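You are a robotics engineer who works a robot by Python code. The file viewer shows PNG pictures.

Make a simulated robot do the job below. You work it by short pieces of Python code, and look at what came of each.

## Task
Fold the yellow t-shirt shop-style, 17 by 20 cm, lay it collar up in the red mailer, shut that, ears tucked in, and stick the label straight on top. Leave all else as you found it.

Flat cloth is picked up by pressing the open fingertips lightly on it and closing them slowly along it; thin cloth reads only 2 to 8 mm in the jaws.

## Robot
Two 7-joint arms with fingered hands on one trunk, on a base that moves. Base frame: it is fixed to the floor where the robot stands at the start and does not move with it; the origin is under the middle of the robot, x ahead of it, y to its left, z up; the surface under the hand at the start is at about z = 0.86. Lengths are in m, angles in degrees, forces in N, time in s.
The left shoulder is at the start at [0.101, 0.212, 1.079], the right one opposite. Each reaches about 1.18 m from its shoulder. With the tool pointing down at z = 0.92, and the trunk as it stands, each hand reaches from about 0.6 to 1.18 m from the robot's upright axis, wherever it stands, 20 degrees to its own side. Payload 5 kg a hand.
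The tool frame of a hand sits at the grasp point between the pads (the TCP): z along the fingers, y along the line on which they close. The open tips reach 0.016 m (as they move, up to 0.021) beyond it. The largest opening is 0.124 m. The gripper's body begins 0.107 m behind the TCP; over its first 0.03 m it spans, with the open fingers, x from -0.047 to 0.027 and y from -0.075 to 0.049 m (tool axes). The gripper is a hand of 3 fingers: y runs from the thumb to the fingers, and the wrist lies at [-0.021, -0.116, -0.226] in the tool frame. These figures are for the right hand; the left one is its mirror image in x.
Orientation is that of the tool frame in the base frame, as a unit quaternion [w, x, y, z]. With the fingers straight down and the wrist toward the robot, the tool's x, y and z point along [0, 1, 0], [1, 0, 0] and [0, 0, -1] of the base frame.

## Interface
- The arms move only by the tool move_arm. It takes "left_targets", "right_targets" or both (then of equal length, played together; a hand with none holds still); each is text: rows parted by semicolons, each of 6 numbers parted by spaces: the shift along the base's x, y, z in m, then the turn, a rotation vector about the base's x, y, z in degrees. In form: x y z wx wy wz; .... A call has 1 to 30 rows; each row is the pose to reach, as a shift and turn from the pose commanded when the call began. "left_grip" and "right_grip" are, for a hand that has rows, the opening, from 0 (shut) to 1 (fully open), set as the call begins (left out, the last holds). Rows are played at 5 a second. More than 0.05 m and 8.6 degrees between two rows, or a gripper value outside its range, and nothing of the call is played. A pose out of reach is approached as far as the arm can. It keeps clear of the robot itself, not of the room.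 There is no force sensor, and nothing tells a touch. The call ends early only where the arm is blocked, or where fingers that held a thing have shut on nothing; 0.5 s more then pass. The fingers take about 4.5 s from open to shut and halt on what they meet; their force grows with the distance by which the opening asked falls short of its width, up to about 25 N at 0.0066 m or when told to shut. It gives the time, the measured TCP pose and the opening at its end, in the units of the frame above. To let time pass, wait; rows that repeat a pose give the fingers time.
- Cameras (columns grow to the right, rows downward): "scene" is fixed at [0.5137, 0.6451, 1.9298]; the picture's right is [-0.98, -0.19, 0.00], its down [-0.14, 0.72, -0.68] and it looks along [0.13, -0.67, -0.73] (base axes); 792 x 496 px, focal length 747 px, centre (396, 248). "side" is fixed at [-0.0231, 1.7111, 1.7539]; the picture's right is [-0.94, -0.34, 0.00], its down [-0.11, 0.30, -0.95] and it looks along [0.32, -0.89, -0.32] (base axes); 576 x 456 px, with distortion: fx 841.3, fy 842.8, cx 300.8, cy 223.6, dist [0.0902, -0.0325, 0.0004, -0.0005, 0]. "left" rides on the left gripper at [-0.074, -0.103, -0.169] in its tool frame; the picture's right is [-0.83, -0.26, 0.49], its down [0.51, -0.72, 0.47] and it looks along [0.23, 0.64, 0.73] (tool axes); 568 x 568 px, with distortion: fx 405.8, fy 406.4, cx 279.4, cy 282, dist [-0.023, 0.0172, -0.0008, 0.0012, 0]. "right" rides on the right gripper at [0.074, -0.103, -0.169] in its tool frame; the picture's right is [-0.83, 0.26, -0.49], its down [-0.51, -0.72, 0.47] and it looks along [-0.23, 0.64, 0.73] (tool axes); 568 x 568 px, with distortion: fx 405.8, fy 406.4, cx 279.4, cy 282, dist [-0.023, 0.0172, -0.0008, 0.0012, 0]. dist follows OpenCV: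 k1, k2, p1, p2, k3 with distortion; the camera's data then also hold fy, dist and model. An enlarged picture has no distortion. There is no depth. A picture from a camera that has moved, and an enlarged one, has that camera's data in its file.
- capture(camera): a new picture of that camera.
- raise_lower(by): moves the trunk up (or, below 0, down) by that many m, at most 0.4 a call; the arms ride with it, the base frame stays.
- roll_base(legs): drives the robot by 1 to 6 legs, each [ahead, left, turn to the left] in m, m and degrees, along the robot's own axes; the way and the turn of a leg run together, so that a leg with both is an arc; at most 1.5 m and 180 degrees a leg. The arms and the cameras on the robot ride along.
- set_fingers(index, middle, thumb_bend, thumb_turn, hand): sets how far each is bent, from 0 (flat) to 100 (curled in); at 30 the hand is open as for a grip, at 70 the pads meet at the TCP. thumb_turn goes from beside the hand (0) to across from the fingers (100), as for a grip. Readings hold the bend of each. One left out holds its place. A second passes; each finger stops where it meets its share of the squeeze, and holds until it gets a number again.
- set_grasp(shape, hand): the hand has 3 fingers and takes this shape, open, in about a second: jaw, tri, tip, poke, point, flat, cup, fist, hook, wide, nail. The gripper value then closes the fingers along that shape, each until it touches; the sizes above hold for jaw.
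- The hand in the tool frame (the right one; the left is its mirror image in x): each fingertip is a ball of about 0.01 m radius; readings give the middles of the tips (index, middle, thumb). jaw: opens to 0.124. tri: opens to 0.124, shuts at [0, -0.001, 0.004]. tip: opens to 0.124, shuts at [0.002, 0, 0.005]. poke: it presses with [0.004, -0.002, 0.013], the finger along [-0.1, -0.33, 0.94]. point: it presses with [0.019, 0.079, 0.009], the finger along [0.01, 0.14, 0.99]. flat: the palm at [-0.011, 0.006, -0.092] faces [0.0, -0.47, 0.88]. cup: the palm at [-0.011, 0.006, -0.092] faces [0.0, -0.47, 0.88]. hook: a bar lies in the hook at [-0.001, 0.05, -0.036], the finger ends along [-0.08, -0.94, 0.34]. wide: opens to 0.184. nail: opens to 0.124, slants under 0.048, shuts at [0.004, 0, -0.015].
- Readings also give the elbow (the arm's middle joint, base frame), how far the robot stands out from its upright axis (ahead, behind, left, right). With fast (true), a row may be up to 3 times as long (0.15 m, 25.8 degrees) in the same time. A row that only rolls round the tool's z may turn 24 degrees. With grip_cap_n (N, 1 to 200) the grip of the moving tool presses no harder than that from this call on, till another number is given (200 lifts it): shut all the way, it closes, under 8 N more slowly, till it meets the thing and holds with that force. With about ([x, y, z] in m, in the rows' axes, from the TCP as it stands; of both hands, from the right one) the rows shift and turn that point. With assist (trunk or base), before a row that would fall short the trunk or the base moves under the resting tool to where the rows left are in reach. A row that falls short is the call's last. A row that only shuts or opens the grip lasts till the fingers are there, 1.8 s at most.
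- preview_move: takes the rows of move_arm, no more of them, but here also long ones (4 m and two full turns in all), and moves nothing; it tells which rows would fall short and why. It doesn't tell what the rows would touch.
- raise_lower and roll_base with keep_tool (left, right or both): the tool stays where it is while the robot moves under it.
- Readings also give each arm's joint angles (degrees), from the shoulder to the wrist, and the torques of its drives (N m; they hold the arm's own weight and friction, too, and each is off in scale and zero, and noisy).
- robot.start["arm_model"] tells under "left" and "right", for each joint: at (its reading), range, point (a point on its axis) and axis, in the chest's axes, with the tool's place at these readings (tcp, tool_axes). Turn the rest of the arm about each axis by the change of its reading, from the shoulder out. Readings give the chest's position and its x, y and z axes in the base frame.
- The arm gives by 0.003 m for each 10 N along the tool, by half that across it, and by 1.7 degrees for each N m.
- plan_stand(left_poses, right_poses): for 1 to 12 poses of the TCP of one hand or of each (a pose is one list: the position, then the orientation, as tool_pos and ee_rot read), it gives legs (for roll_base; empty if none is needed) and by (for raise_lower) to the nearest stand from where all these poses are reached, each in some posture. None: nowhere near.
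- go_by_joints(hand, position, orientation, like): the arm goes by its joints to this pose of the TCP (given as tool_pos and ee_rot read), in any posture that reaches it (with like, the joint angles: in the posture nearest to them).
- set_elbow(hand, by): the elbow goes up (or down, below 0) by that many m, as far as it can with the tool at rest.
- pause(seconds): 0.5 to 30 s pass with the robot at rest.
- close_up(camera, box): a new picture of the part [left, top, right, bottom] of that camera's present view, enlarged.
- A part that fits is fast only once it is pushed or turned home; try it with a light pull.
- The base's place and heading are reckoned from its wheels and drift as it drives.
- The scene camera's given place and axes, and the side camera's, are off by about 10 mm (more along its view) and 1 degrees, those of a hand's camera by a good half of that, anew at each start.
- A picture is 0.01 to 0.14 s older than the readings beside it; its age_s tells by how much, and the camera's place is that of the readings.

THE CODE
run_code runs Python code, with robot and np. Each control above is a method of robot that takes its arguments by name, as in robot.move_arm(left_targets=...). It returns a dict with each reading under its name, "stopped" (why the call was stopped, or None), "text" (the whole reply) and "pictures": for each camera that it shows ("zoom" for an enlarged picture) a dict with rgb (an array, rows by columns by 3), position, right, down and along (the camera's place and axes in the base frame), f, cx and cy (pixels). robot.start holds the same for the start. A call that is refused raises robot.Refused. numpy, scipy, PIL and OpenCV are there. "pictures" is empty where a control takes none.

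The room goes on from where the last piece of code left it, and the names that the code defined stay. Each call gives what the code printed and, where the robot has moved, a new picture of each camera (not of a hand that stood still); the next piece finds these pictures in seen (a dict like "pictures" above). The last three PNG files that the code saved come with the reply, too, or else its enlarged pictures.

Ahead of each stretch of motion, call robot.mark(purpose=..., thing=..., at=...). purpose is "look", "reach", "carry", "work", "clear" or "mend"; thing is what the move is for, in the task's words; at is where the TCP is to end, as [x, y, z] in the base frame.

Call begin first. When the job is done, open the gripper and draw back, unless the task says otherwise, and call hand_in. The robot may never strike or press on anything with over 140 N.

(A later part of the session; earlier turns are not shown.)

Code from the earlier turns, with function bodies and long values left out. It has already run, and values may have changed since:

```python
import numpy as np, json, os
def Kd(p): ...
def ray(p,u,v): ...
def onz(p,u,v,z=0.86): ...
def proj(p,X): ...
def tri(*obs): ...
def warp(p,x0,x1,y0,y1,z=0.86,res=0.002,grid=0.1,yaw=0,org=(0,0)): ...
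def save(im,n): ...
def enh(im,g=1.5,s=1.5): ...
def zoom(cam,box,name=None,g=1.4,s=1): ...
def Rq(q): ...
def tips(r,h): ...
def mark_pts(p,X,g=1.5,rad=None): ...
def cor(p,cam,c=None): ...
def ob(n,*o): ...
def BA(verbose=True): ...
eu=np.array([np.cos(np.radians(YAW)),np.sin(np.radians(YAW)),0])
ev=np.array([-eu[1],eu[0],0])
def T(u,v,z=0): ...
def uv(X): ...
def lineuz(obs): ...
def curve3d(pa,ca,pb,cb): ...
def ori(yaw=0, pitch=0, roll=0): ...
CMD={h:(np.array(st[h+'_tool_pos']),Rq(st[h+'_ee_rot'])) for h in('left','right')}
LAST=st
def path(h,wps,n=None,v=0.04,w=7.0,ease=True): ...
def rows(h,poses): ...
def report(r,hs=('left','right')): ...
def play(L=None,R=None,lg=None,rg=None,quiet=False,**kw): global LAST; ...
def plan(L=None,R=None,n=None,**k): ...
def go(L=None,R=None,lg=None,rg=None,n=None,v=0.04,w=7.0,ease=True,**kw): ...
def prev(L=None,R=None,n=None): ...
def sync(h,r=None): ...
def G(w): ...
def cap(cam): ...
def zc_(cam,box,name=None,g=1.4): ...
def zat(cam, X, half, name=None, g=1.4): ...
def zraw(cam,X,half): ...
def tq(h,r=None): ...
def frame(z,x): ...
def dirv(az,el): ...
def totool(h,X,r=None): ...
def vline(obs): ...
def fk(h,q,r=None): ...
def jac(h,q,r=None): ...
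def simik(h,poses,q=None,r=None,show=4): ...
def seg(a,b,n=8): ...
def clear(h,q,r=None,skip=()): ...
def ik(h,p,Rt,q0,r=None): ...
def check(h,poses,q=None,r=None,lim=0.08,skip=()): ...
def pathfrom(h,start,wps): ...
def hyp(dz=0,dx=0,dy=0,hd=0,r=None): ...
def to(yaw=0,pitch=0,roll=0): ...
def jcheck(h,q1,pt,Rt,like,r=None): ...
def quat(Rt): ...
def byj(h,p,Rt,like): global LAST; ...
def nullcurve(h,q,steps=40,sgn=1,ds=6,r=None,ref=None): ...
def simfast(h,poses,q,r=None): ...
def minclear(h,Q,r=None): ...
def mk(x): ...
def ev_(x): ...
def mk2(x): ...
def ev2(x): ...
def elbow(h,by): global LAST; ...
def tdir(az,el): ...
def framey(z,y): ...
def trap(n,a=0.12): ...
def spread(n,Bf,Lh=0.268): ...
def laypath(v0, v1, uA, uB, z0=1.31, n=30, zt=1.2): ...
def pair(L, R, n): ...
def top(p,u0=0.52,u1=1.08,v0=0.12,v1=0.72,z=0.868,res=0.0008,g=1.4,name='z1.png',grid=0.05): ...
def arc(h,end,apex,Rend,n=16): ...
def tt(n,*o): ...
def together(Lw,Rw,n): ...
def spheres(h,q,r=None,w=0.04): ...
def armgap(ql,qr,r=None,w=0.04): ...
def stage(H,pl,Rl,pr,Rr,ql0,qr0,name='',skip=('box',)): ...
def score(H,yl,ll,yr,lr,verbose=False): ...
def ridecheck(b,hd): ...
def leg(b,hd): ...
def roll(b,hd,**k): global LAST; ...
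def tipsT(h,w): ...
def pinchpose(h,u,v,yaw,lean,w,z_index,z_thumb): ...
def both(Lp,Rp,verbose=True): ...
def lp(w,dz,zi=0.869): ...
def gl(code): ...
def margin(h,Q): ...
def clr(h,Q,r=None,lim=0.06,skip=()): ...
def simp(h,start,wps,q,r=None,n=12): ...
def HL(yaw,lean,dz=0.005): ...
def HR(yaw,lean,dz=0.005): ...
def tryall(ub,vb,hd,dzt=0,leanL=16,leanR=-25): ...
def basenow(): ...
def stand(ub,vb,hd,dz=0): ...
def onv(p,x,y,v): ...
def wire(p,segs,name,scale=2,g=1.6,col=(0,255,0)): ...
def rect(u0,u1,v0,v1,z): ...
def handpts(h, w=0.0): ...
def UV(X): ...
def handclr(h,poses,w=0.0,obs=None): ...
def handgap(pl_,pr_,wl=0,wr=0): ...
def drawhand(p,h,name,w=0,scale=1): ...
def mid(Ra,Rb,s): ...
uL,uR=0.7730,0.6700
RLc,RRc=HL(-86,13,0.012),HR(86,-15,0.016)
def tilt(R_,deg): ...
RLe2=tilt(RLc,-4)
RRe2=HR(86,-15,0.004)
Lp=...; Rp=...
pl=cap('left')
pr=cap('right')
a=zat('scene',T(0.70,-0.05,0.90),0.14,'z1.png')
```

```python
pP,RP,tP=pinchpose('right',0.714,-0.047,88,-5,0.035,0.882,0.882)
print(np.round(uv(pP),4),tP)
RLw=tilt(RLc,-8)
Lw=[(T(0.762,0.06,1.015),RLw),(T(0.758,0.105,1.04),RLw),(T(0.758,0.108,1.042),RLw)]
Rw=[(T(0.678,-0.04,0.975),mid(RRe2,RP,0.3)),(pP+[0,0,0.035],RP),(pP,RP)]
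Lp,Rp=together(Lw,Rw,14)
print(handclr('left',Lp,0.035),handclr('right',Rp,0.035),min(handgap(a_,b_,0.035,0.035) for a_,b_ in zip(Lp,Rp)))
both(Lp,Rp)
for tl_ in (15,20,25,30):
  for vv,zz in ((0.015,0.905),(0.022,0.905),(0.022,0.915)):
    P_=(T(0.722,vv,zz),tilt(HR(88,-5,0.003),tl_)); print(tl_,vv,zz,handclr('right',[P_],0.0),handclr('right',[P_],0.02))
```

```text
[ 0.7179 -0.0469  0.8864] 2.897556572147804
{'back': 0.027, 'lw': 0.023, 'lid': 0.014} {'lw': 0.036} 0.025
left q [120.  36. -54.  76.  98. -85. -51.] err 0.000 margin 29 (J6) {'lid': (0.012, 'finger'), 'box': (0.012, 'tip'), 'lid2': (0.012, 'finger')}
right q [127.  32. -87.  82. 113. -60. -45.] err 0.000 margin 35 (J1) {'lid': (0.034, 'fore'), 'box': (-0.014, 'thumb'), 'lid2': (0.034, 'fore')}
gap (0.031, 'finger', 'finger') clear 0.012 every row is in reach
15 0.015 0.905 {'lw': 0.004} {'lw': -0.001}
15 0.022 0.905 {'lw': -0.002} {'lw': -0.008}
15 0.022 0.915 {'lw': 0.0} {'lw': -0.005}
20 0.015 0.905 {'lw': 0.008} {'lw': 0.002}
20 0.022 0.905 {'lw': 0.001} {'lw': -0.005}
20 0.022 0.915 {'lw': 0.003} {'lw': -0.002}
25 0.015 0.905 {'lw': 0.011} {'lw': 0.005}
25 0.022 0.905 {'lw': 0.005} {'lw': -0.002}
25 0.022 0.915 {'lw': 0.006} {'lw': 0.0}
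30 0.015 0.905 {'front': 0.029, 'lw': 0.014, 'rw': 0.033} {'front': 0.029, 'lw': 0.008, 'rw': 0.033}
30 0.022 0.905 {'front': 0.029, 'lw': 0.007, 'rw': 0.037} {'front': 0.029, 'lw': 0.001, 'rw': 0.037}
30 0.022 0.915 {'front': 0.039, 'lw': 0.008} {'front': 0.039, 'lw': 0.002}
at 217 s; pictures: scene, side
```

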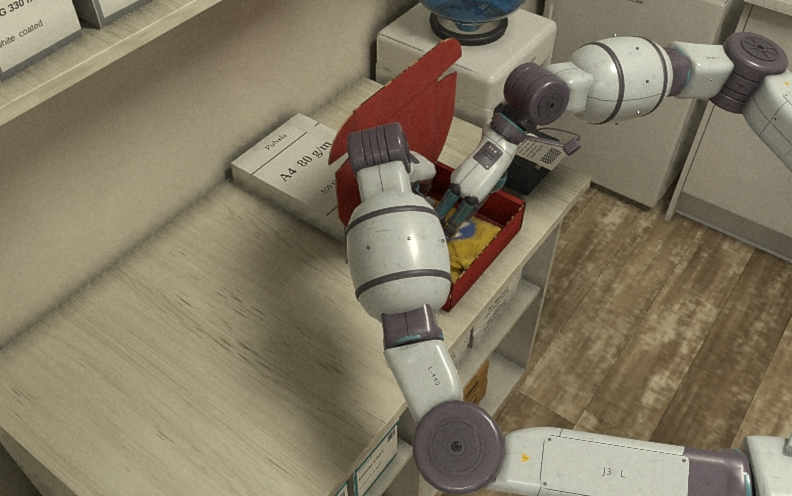

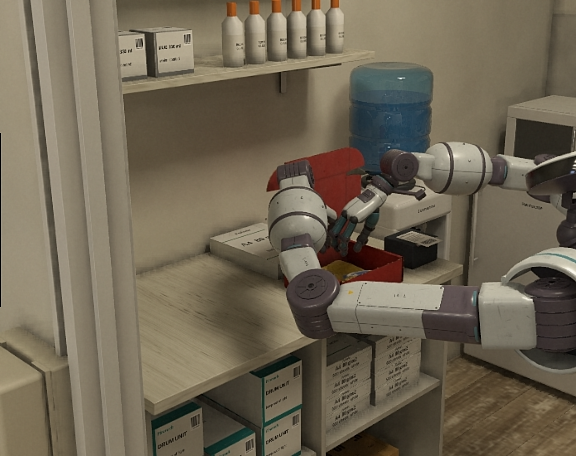

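```python
robot.mark(purpose="mend",thing="yellow t-shirt",at=list(map(float,pP)))
play(Lp,Rp)
pl=cap('left'); pr=cap('right')
a=zat('scene',T(0.70,-0.05,0.90),0.14,'z1.png')
b_=zat('left',T(0.71,-0.03,0.88),0.12,'z2.png',g=1.7)
print([np.round(uv(t),4) for t in tips(LAST,'right')])
```

```text
left t=219.9 [ 0.7326 -0.2184  1.0423] err mm [-1.2  0.2  0.3] deg [ 0.2 -0.   0.2] w 0.036 elbow uv [0.38 0.42 1.05] q [120.1, 35.9, -53.9, 76.0, 98.0, -85.7, -50.4]
right t=219.9 [ 0.6314 -0.3431  0.8875] err mm [-1.2 -0.5  1.1] deg [-0.3 -0.1 -0.1] w 0.0356 elbow uv [ 0.4  -0.49  1.08] q [127.1, 32.4, -87.1, 82.3, 112.8, -59.6, -45.2]
[array([ 0.7103, -0.0198,  0.883 ]), array([ 0.7336, -0.0201,  0.8857]), array([ 0.716 , -0.0757,  0.8839])]
at 220 s; pictures: scene, right, left, side, z1.png, z2.png
```

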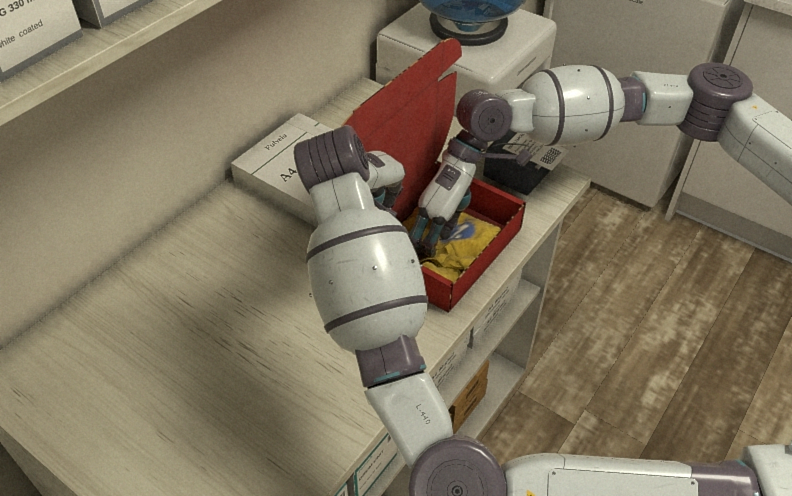

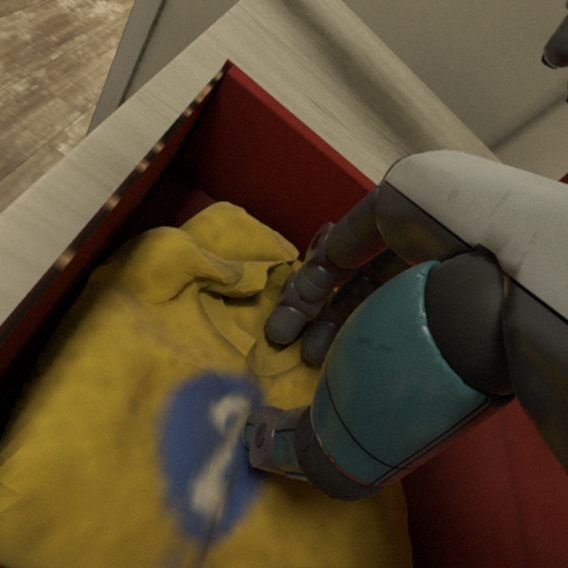

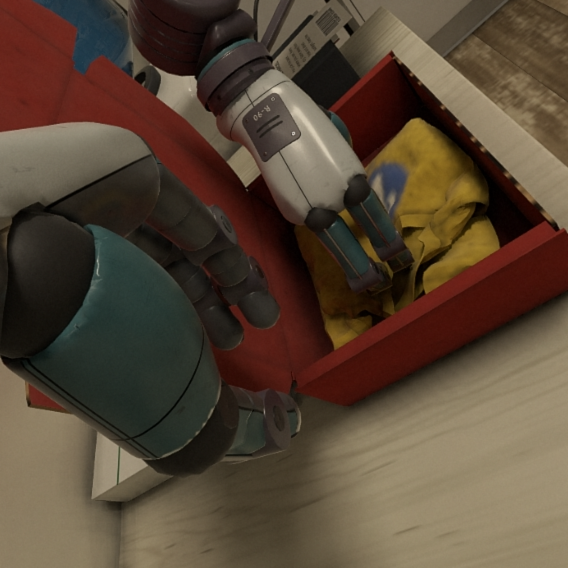

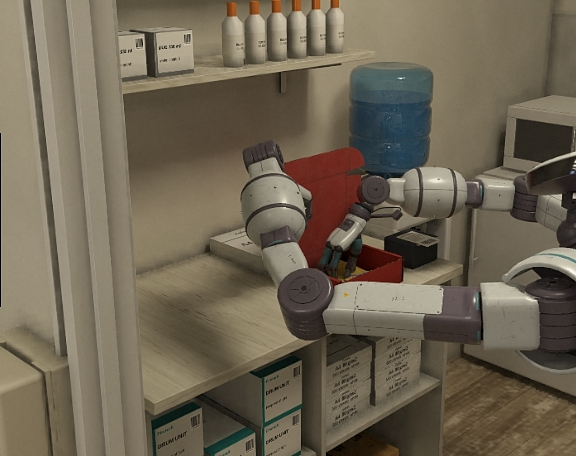

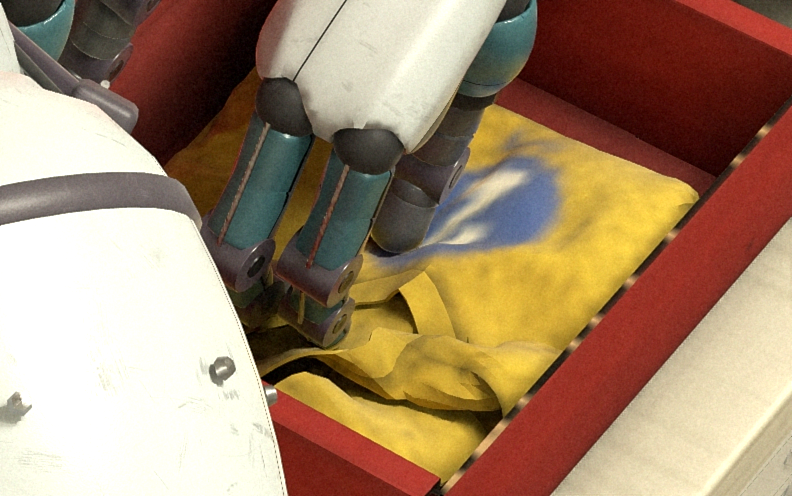

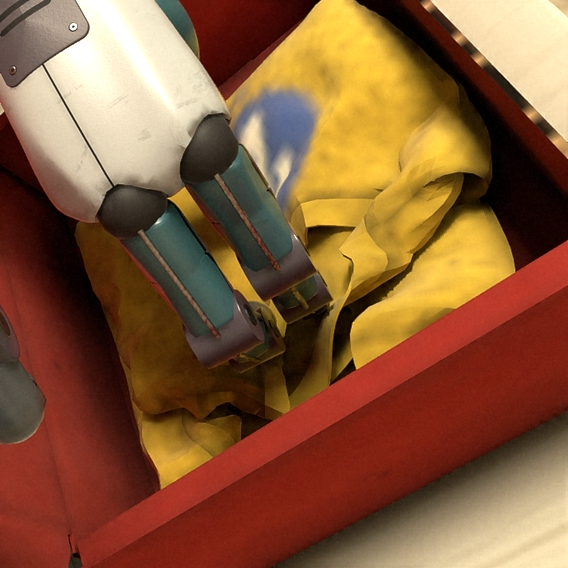

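```python
pr0=pr
Rp=[(pP+ev*d,RP) for d in (-0.003,-0.008,-0.012,-0.014)]
play(None,Rp)
pr=cap('right')
top(pr0,0.60,0.83,-0.20,0.08,z=0.878,res=0.0004,name='z1.png',grid=0.02,g=1.7)
top(pr,0.60,0.83,-0.20,0.08,z=0.878,res=0.0004,name='z2.png',grid=0.02,g=1.7)
a=zat('scene',T(0.70,-0.05,0.90),0.14,'z3.png')
```

```text
right t=221.2 [ 0.6255 -0.355   0.8868] err mm [-1.3  0.3  0.4] deg [-0.3 -0.1 -0.1] w 0.0363 elbow uv [ 0.4  -0.5   1.09] q [127.5, 33.7, -87.7, 82.7, 113.7, -59.7, -46.1]
at 221 s; pictures: scene, right, side, z1.png, z2.png, z3.png
```

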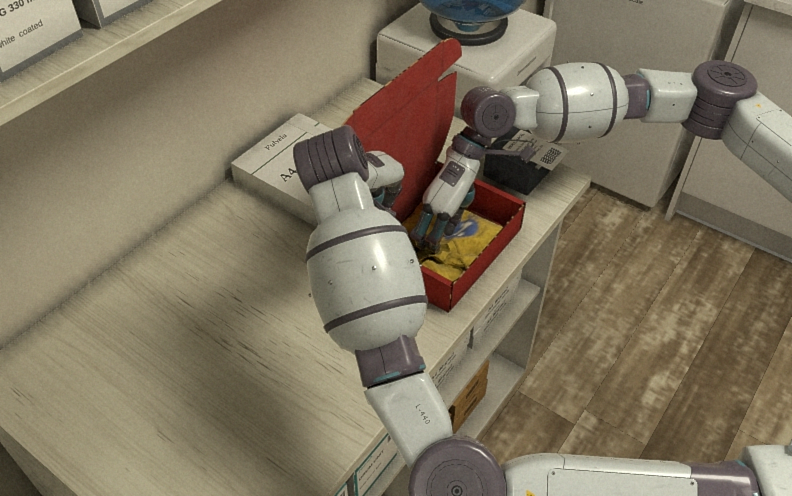

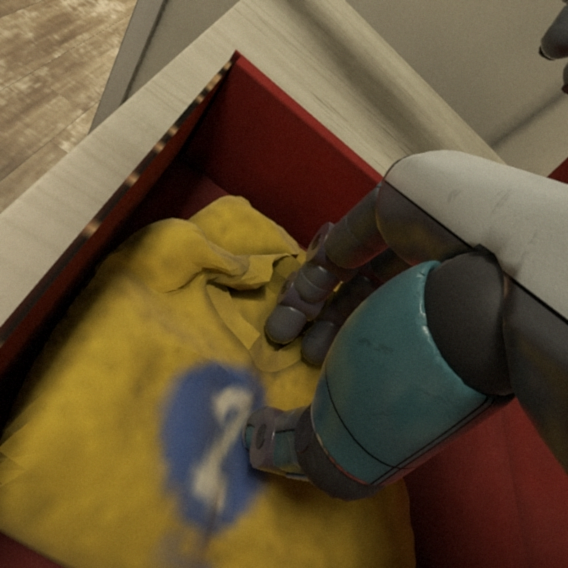

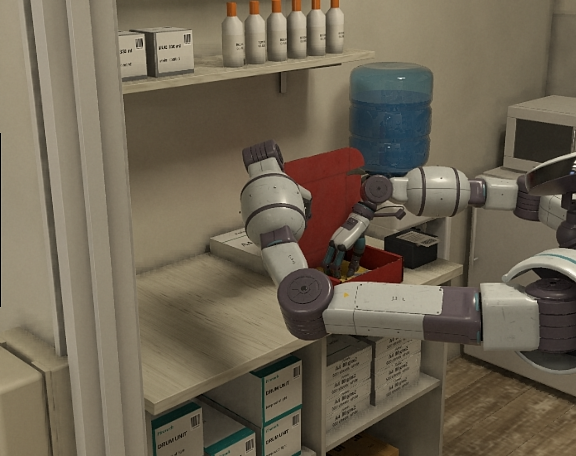

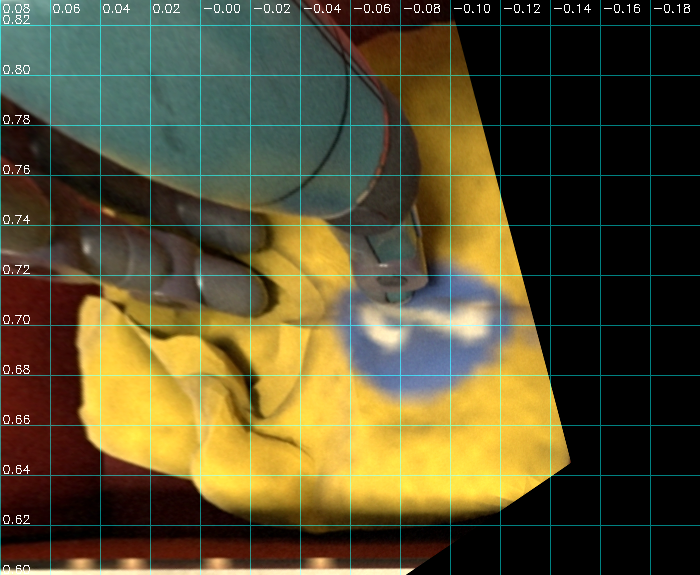

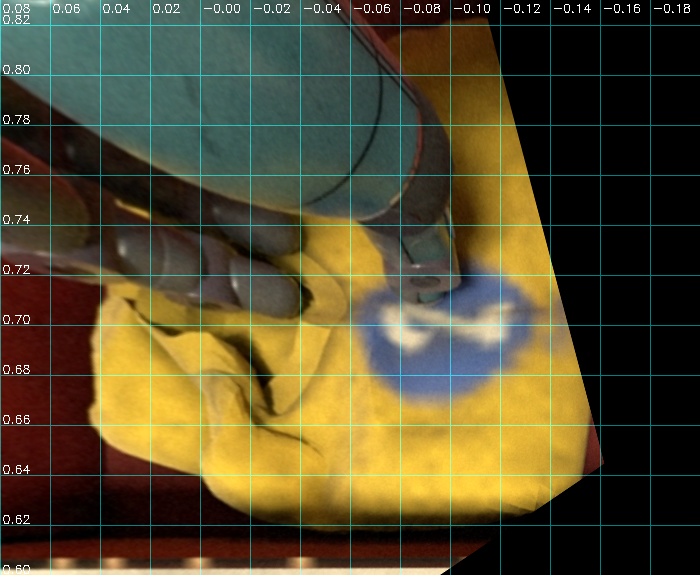

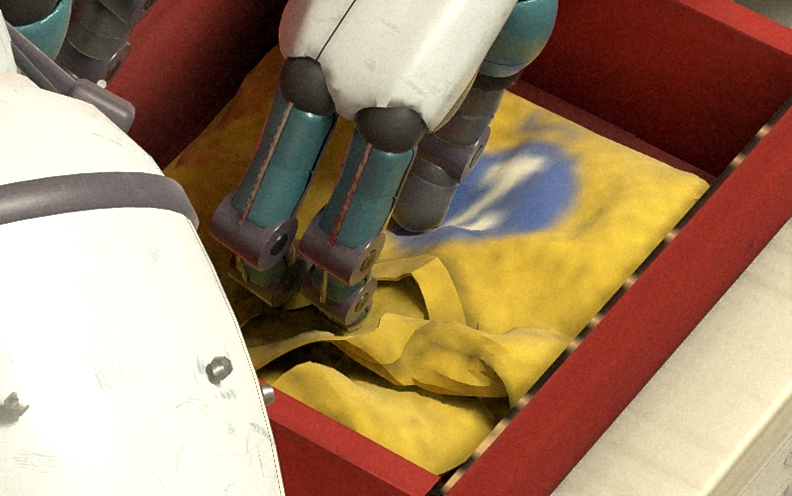

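```python
pr0=pr
Rp=[(pP+ev*d+[0,0,-0.002],RP) for d in (-0.015,-0.020,-0.027,-0.033,-0.037,-0.038)]
play(None,Rp)
pr=cap('right')
top(pr,0.60,0.83,-0.20,0.08,z=0.878,res=0.0004,name='z1.png',grid=0.02,g=1.7)
b_=zat('left',T(0.71,-0.03,0.88),0.12,'z2.png',g=1.7)
a=zat('scene',T(0.70,-0.05,0.90),0.14,'z3.png')
```

```text
right t=223.0 [ 0.6162 -0.3764  0.8866] err mm [-0.6  0.7  2.2] deg [-0.1 -0.1 -0.1] w 0.037 elbow uv [ 0.39 -0.51  1.08] q [126.7, 35.7, -86.6, 83.0, 114.2, -60.9, -47.8]
at 223 s; pictures: scene, right, side, z1.png, z2.png, z3.png
```

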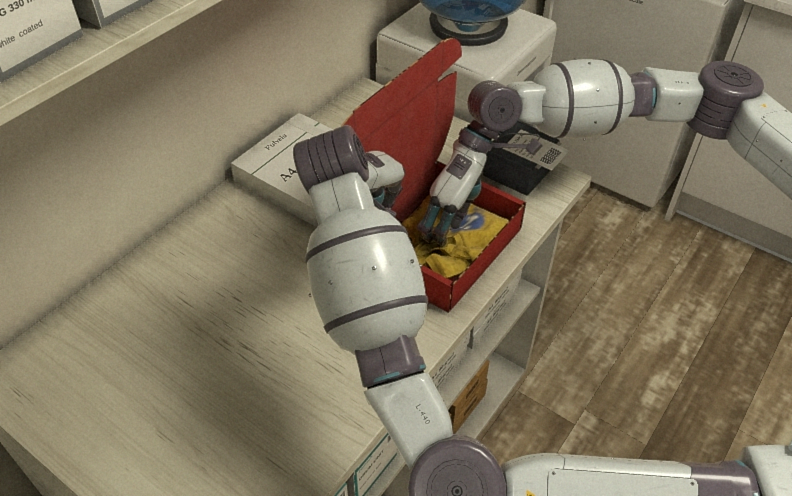

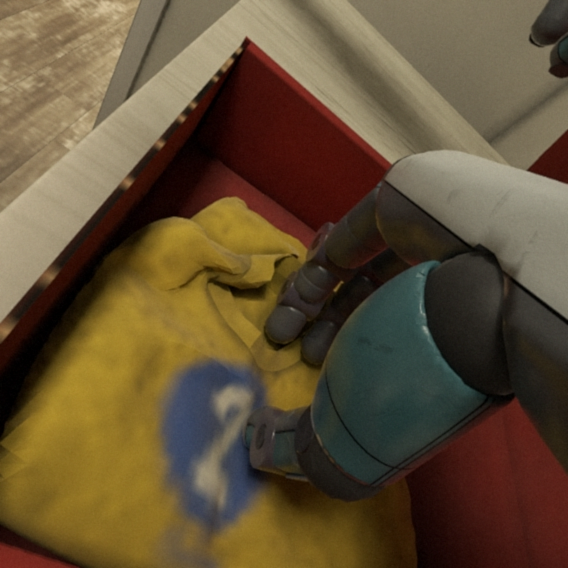

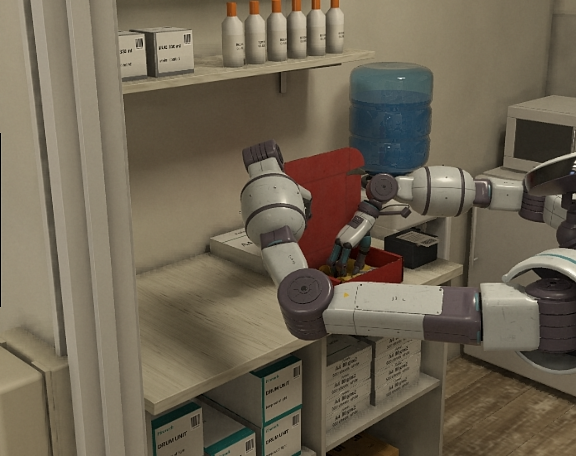

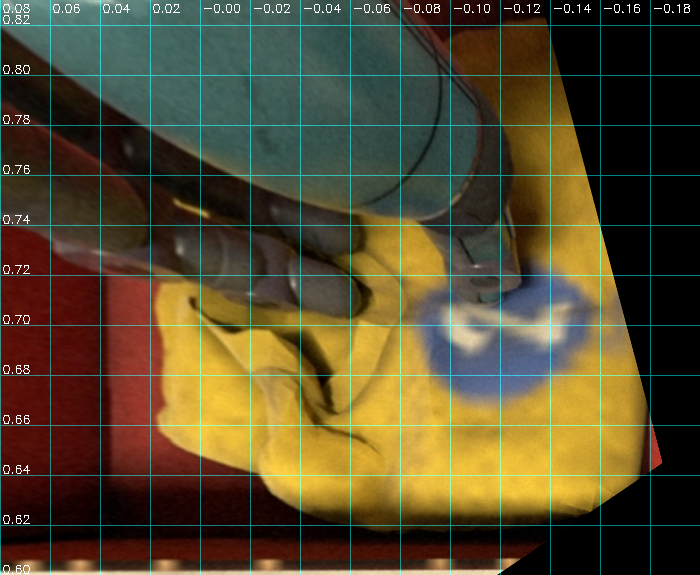

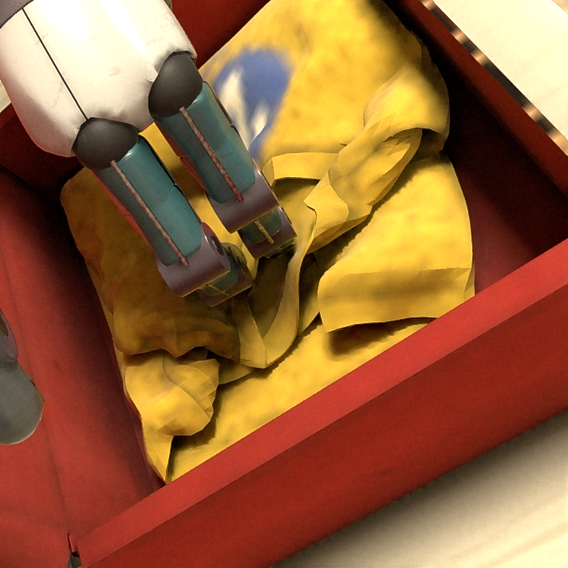

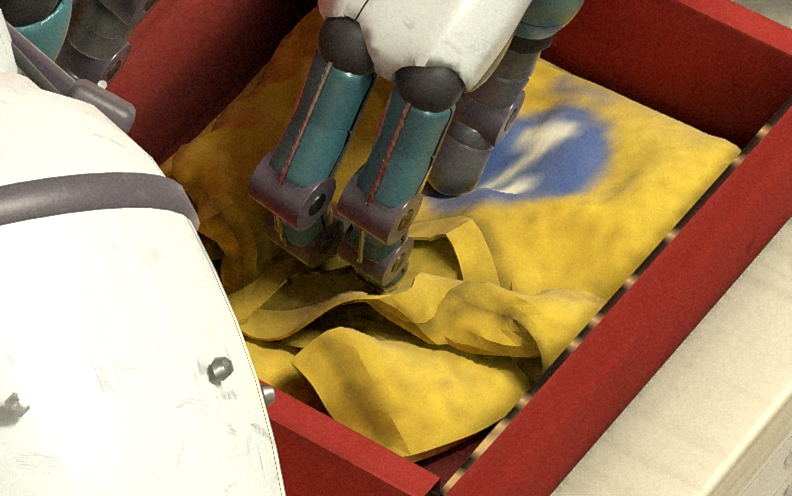

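```python
tt('far collar tip',(a,250,337),(b_,250,366))
tt('near collar tip',(a,358,293),(b_,303,205))
tt('V inner',(a,446,232),(b_,273,176))
tt('hem flap corner',(a,294,363),(b_,327,331))
tt('hem flap top',(a,340,327),(b_,320,285))
C=curve3d(a,[(250,337),(280,338),(310,322),(345,300),(360,294)],b_,[(250,366),(275,362),(297,335),(300,290),(306,245),(316,215),(303,205)])
print(C if C is None else np.round([uv(np.array(c)) for c in np.array(C)[:,:3]],3) if np.ndim(C)==2 else C)
top(b_,0.60,0.83,-0.12,0.06,z=0.882,res=0.0003,name='z1.png',grid=0.02,g=1.7)
top(a,0.60,0.83,-0.12,0.06,z=0.882,res=0.0003,name='z2.png',grid=0.02,g=1.2)
```

```text
far collar tip [ 0.7563 -0.0418  0.8253] [0.0003, 0.0003]
near collar tip [0.674  0.0151 0.9577] [0.0055, 0.0055]
V inner [ 0.6875 -0.0602  0.9067] [0.0009, 0.0009]
hem flap corner [0.7006 0.0132 0.8968] [0.0005, 0.0005]
hem flap top [ 0.6927 -0.0011  0.9061] [0.0009, 0.0009]
[[ 0.738 -0.014  0.861]
 [ 0.712  0.005  0.894]
 [ 0.703  0.001  0.905]
 [ 0.691 -0.001  0.922]
 [ 0.687 -0.004  0.925]]
at 223 s; pictures: z1.png, z2.png
```

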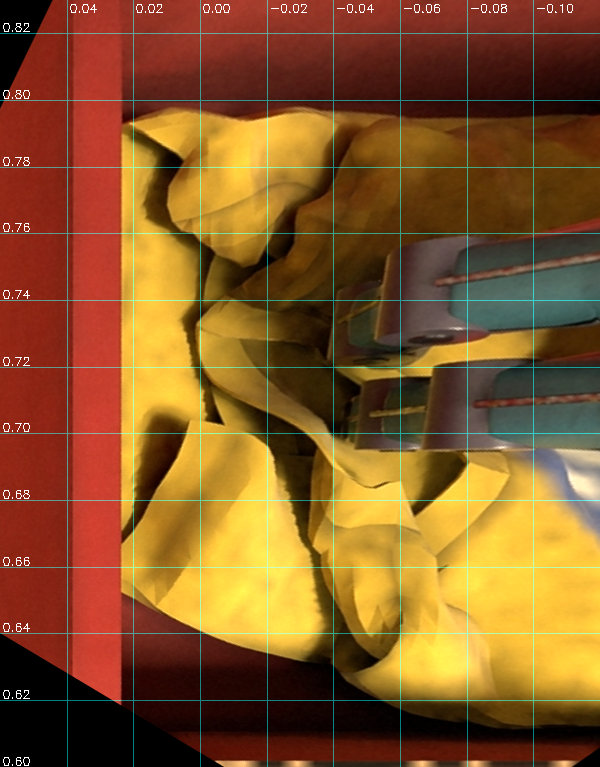

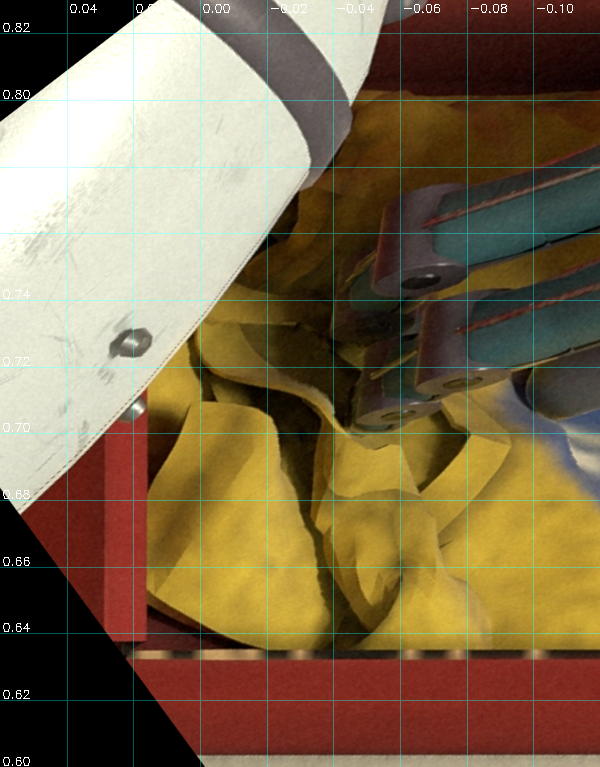

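```python
c_=zc_('right',[130,180,330,380],'z1.png',g=1.7)
a2=zat('scene',T(0.69,-0.025,0.885),0.065,'z2.png',g=1.3)
b2=zat('left',T(0.70,-0.025,0.885),0.07,'z3.png',g=1.7)
```

```text
at 223 s; pictures: z1.png, z2.png, z3.png
```

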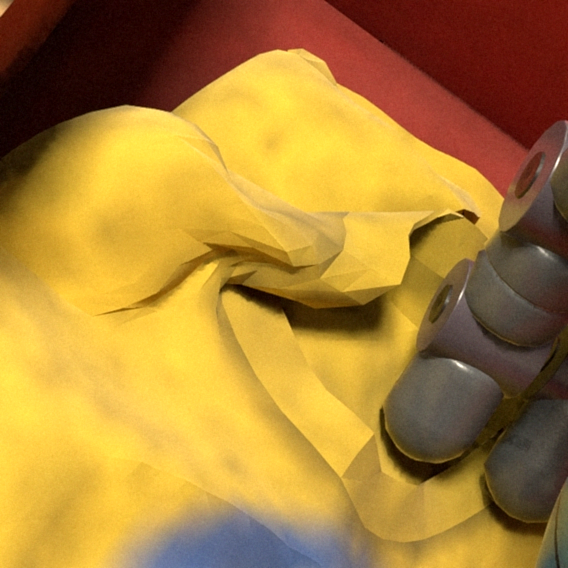

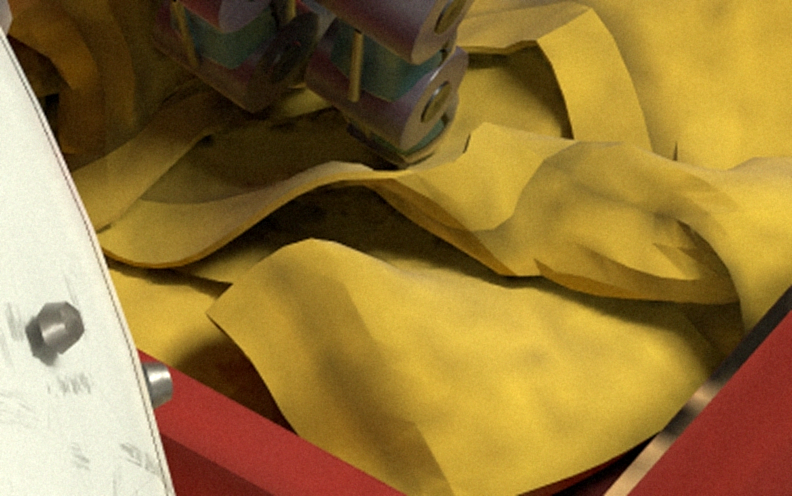

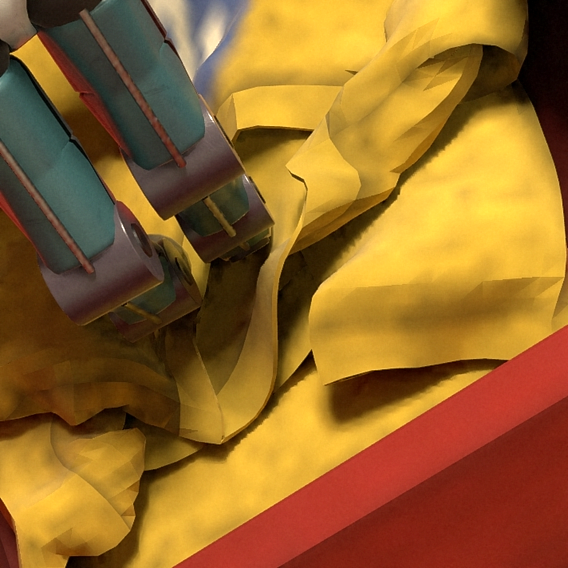

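```python
tt('near collar tip',(a2,483,124),(b2,289,165),(c_,400,283))
tt('band kink',(a2,403,170),(b2,305,182),(c_,411,235))
tt('band kink 2',(a2,403,170),(c_,411,235))
tt('V inner',(a2,535,42),(c_,376,437))
tt('V outer',(a2,585,8),(c_,380,535))
tt('hem flap top',(a2,312,238),(c_,500,197))
tt('crease end',(a2,677,145),(c_,97,314))
print([np.round(uv(t),4) for t in tips(LAST,'right')])
for z in (0.875,0.885,0.895): print(z,np.round(uv(onz(a2,150,266,z)),3),np.round(uv(onz(a2,330,163,z)),3),np.round(uv(onz(c_,460,210,z)),3),np.round(uv(onz(a2,208,314,z)),3))
```

```text
near collar tip [ 0.6867 -0.0465  0.8979] [0.0015, 0.0043, 0.0029]
band kink [ 0.6876 -0.0335  0.8988] [0.0066, 0.0071, 0.0019]
band kink 2 [ 0.692  -0.0313  0.8957] [0.0021, 0.0021]
V inner [ 0.6965 -0.074   0.8904] [0.001, 0.001]
V outer [ 0.6996 -0.0897  0.8874] [0.0047, 0.0047]
hem flap top [ 0.7013 -0.0108  0.8971] [0.0038, 0.0038]
crease end [ 0.6562 -0.0732  0.8838] [0.0096, 0.0096]
[array([ 0.7104, -0.0564,  0.8822]), array([ 0.7336, -0.0567,  0.8849]), array([ 0.7161, -0.1123,  0.8829])]
0.875 [ 0.726 -0.006  0.875] [ 0.715 -0.043  0.875] [0.708 0.006 0.875] [ 0.712 -0.002  0.875]
0.885 [0.721 0.002 0.885] [ 0.71  -0.035  0.885] [ 0.703 -0.005  0.885] [0.707 0.005 0.885]
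0.895 [0.716 0.01  0.895] [ 0.705 -0.027  0.895] [ 0.699 -0.017  0.895] [0.702 0.013 0.895]
at 223 s; pictures: none, as the robot has not moved
```

```python
pQ,RQ,tQ=pinchpose('right',0.678,-0.040,90,-19,0.034,0.8895,0.889)
print(np.round(uv(pQ),4),tQ,[np.round(uv(pQ+RQ.apply(t)),3) for t in LAST['right_fingertips']])
p_,R_=CMD['right']
Rp=path('right',[(p_+[0,0,0.012],R_),(p_+ev*0.012-eu*0.01+[0,0,0.036],mid(R_,RQ,0.4)),(pQ+[0,0,0.027],RQ),(pQ,RQ)],n=13) if False else together([CMD['left']]*4,[(p_+[0,0,0.014],R_),(p_+ev*0.014-eu*0.012+[0,0,0.038],mid(R_,RQ,0.4)),(pQ+[0,0,0.027],RQ),(pQ,RQ)],14)[1]
print(handclr('right',Rp,0.035),min(handgap(CMD['left'],x,0.035,0.035) for x in Rp)); check('right',Rp)
print(np.round([uv(x[0]) for x in Rp],3))
```

```text
[ 0.6807 -0.04    0.8944] 5.561488480596349 [array([ 0.675, -0.012,  0.89 ]), array([ 0.697, -0.012,  0.898]), array([ 0.681, -0.068,  0.889])]
{'front': 0.02, 'lw': 0.031, 'rw': 0.025} 0.08
right q [128.  39. -89.  99. 101. -46. -40.] err 0.000 margin 40 (J1) {'lid': (0.034, 'fore'), 'box': (-0.014, 'thumb'), 'table': (0.045, 'finger'), 'lid2': (0.034, 'fore')}
[[ 0.718 -0.085  0.885]
 [ 0.718 -0.085  0.889]
 [ 0.718 -0.085  0.893]
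 [ 0.718 -0.085  0.899]
 [ 0.716 -0.082  0.908]
 [ 0.711 -0.077  0.918]
 [ 0.706 -0.071  0.922]
 [ 0.697 -0.06   0.922]
 [ 0.687 -0.047  0.922]
 [ 0.681 -0.04   0.921]
 [ 0.681 -0.04   0.918]
 [ 0.681 -0.04   0.909]
 [ 0.681 -0.04   0.898]
 [ 0.681 -0.04   0.894]]
at 223 s; pictures: none, as the robot has not moved
```

```python
robot.mark(purpose="mend",thing="yellow t-shirt collar",at=list(map(float,pQ)))
play(None,Rp)
pr=cap('right')
c_=zc_('right',[130,250,400,520],'z1.png',g=1.7)
a2=zat('scene',T(0.69,-0.035,0.885),0.08,'z2.png',g=1.3)
b2=zat('left',T(0.70,-0.035,0.885),0.09,'z3.png',g=1.7)
print([np.round(uv(t),4) for t in tips(LAST,'right')])
```

```text
right t=226.2 [ 0.6012 -0.3212  0.895 ] err mm [-0.5 -0.4  0.6] deg [0.2 0.1 0.1] w 0.037 elbow uv [ 0.37 -0.54  1.09] q [127.6, 39.5, -88.4, 98.7, 100.7, -46.7, -39.7]
[array([ 0.6743, -0.0124,  0.8903]), array([ 0.6962, -0.0126,  0.8984]), array([ 0.6814, -0.0696,  0.8894])]
at 226 s; pictures: scene, right, side, z1.png, z2.png, z3.png
```

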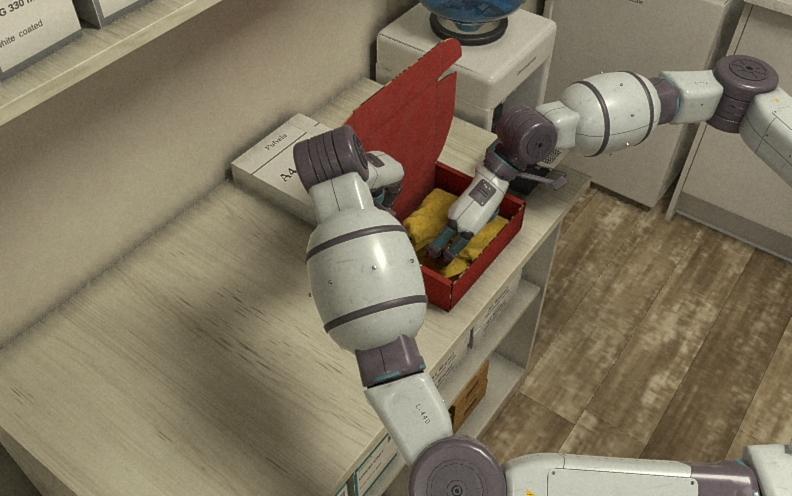

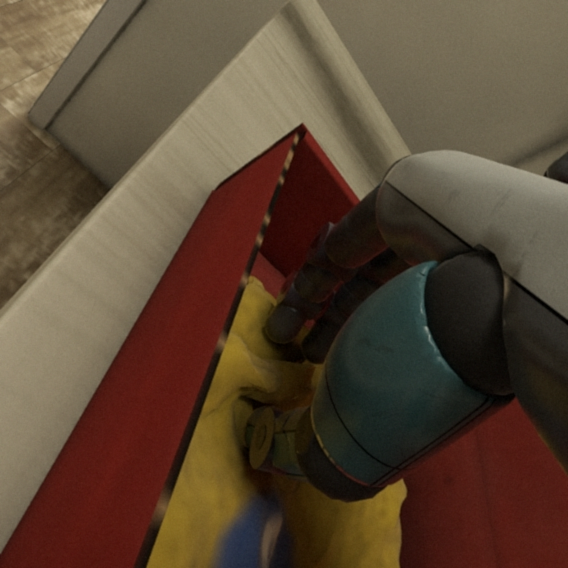

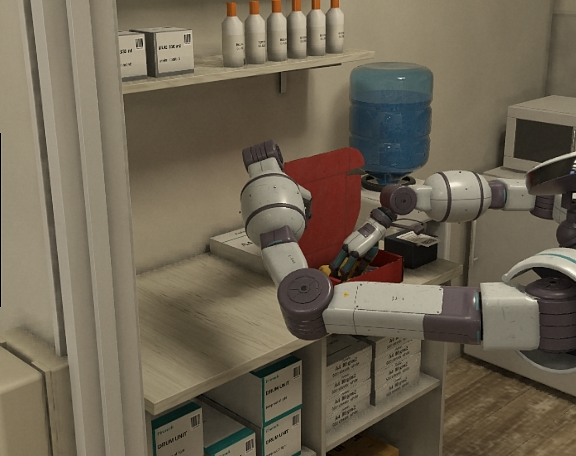

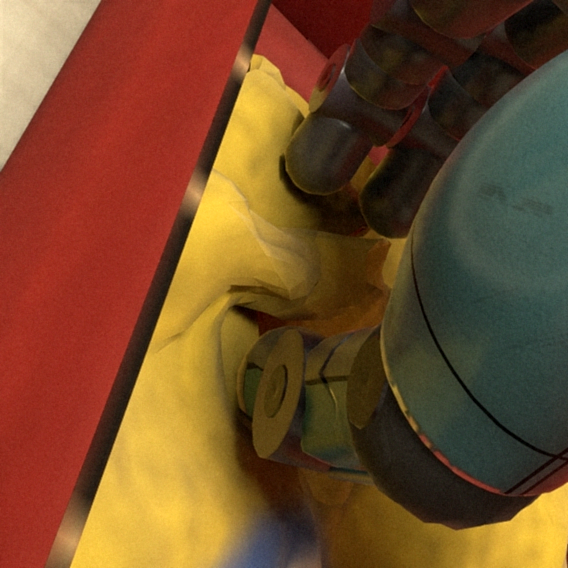

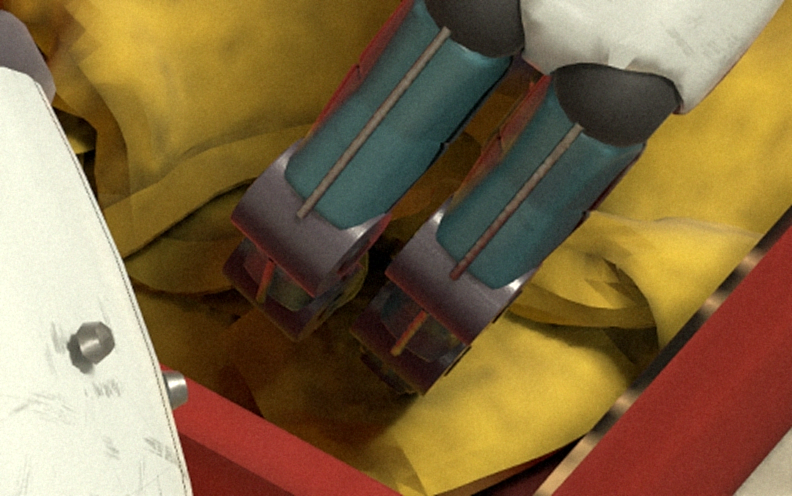

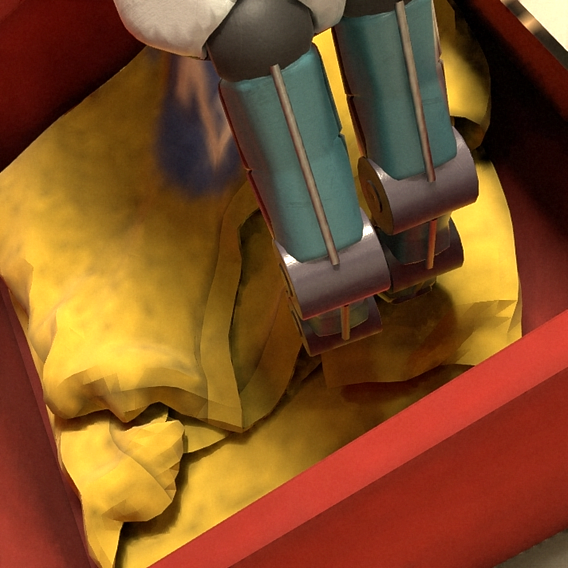

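```python
play(None,[(pQ,RQ)],rg=0.0)
Rp=together([CMD['left']]*2,[(pQ+ev*0.004+[0,0,0.013],tilt(RQ,3)),(pQ+ev*0.022+[0,0,0.022],tilt(RQ,7))],6)[1]
play(None,Rp)
pr=cap('right')
c_=zc_('right',[130,250,448,568],'z1.png',g=1.7)
a2=zat('scene',T(0.70,-0.05,0.90),0.14,'z2.png',g=1.3)
b2=zat('left',T(0.70,-0.035,0.885),0.11,'z3.png',g=1.7)
print([np.round(uv(t),4) for t in tips(LAST,'right')],LAST['right_bend'])
```

```text
right t=231.4 [ 0.601  -0.3211  0.8952] err mm [-0.7 -0.3  0.8] deg [0.2 0.1 0.1] w 0.037 elbow uv [ 0.37 -0.54  1.09] q [127.6, 39.5, -88.4, 98.7, 100.7, -46.8, -39.7]
right t=233.0 [ 0.6106 -0.3008  0.9164] err mm [-0.3  0.  -0. ] deg [-0.   0.1  0.2] w 0.037 elbow uv [ 0.37 -0.54  1.08] q [126.1, 39.5, -85.9, 98.7, 103.8, -42.5, -40.7]
[array([0.6743, 0.0104, 0.9151]), array([0.6962, 0.0093, 0.9231]), array([ 0.6814, -0.0462,  0.9074])] [59.0, 59.0, 58.0, 100.0]
at 234 s; pictures: scene, right, side, z1.png, z2.png, z3.png
```

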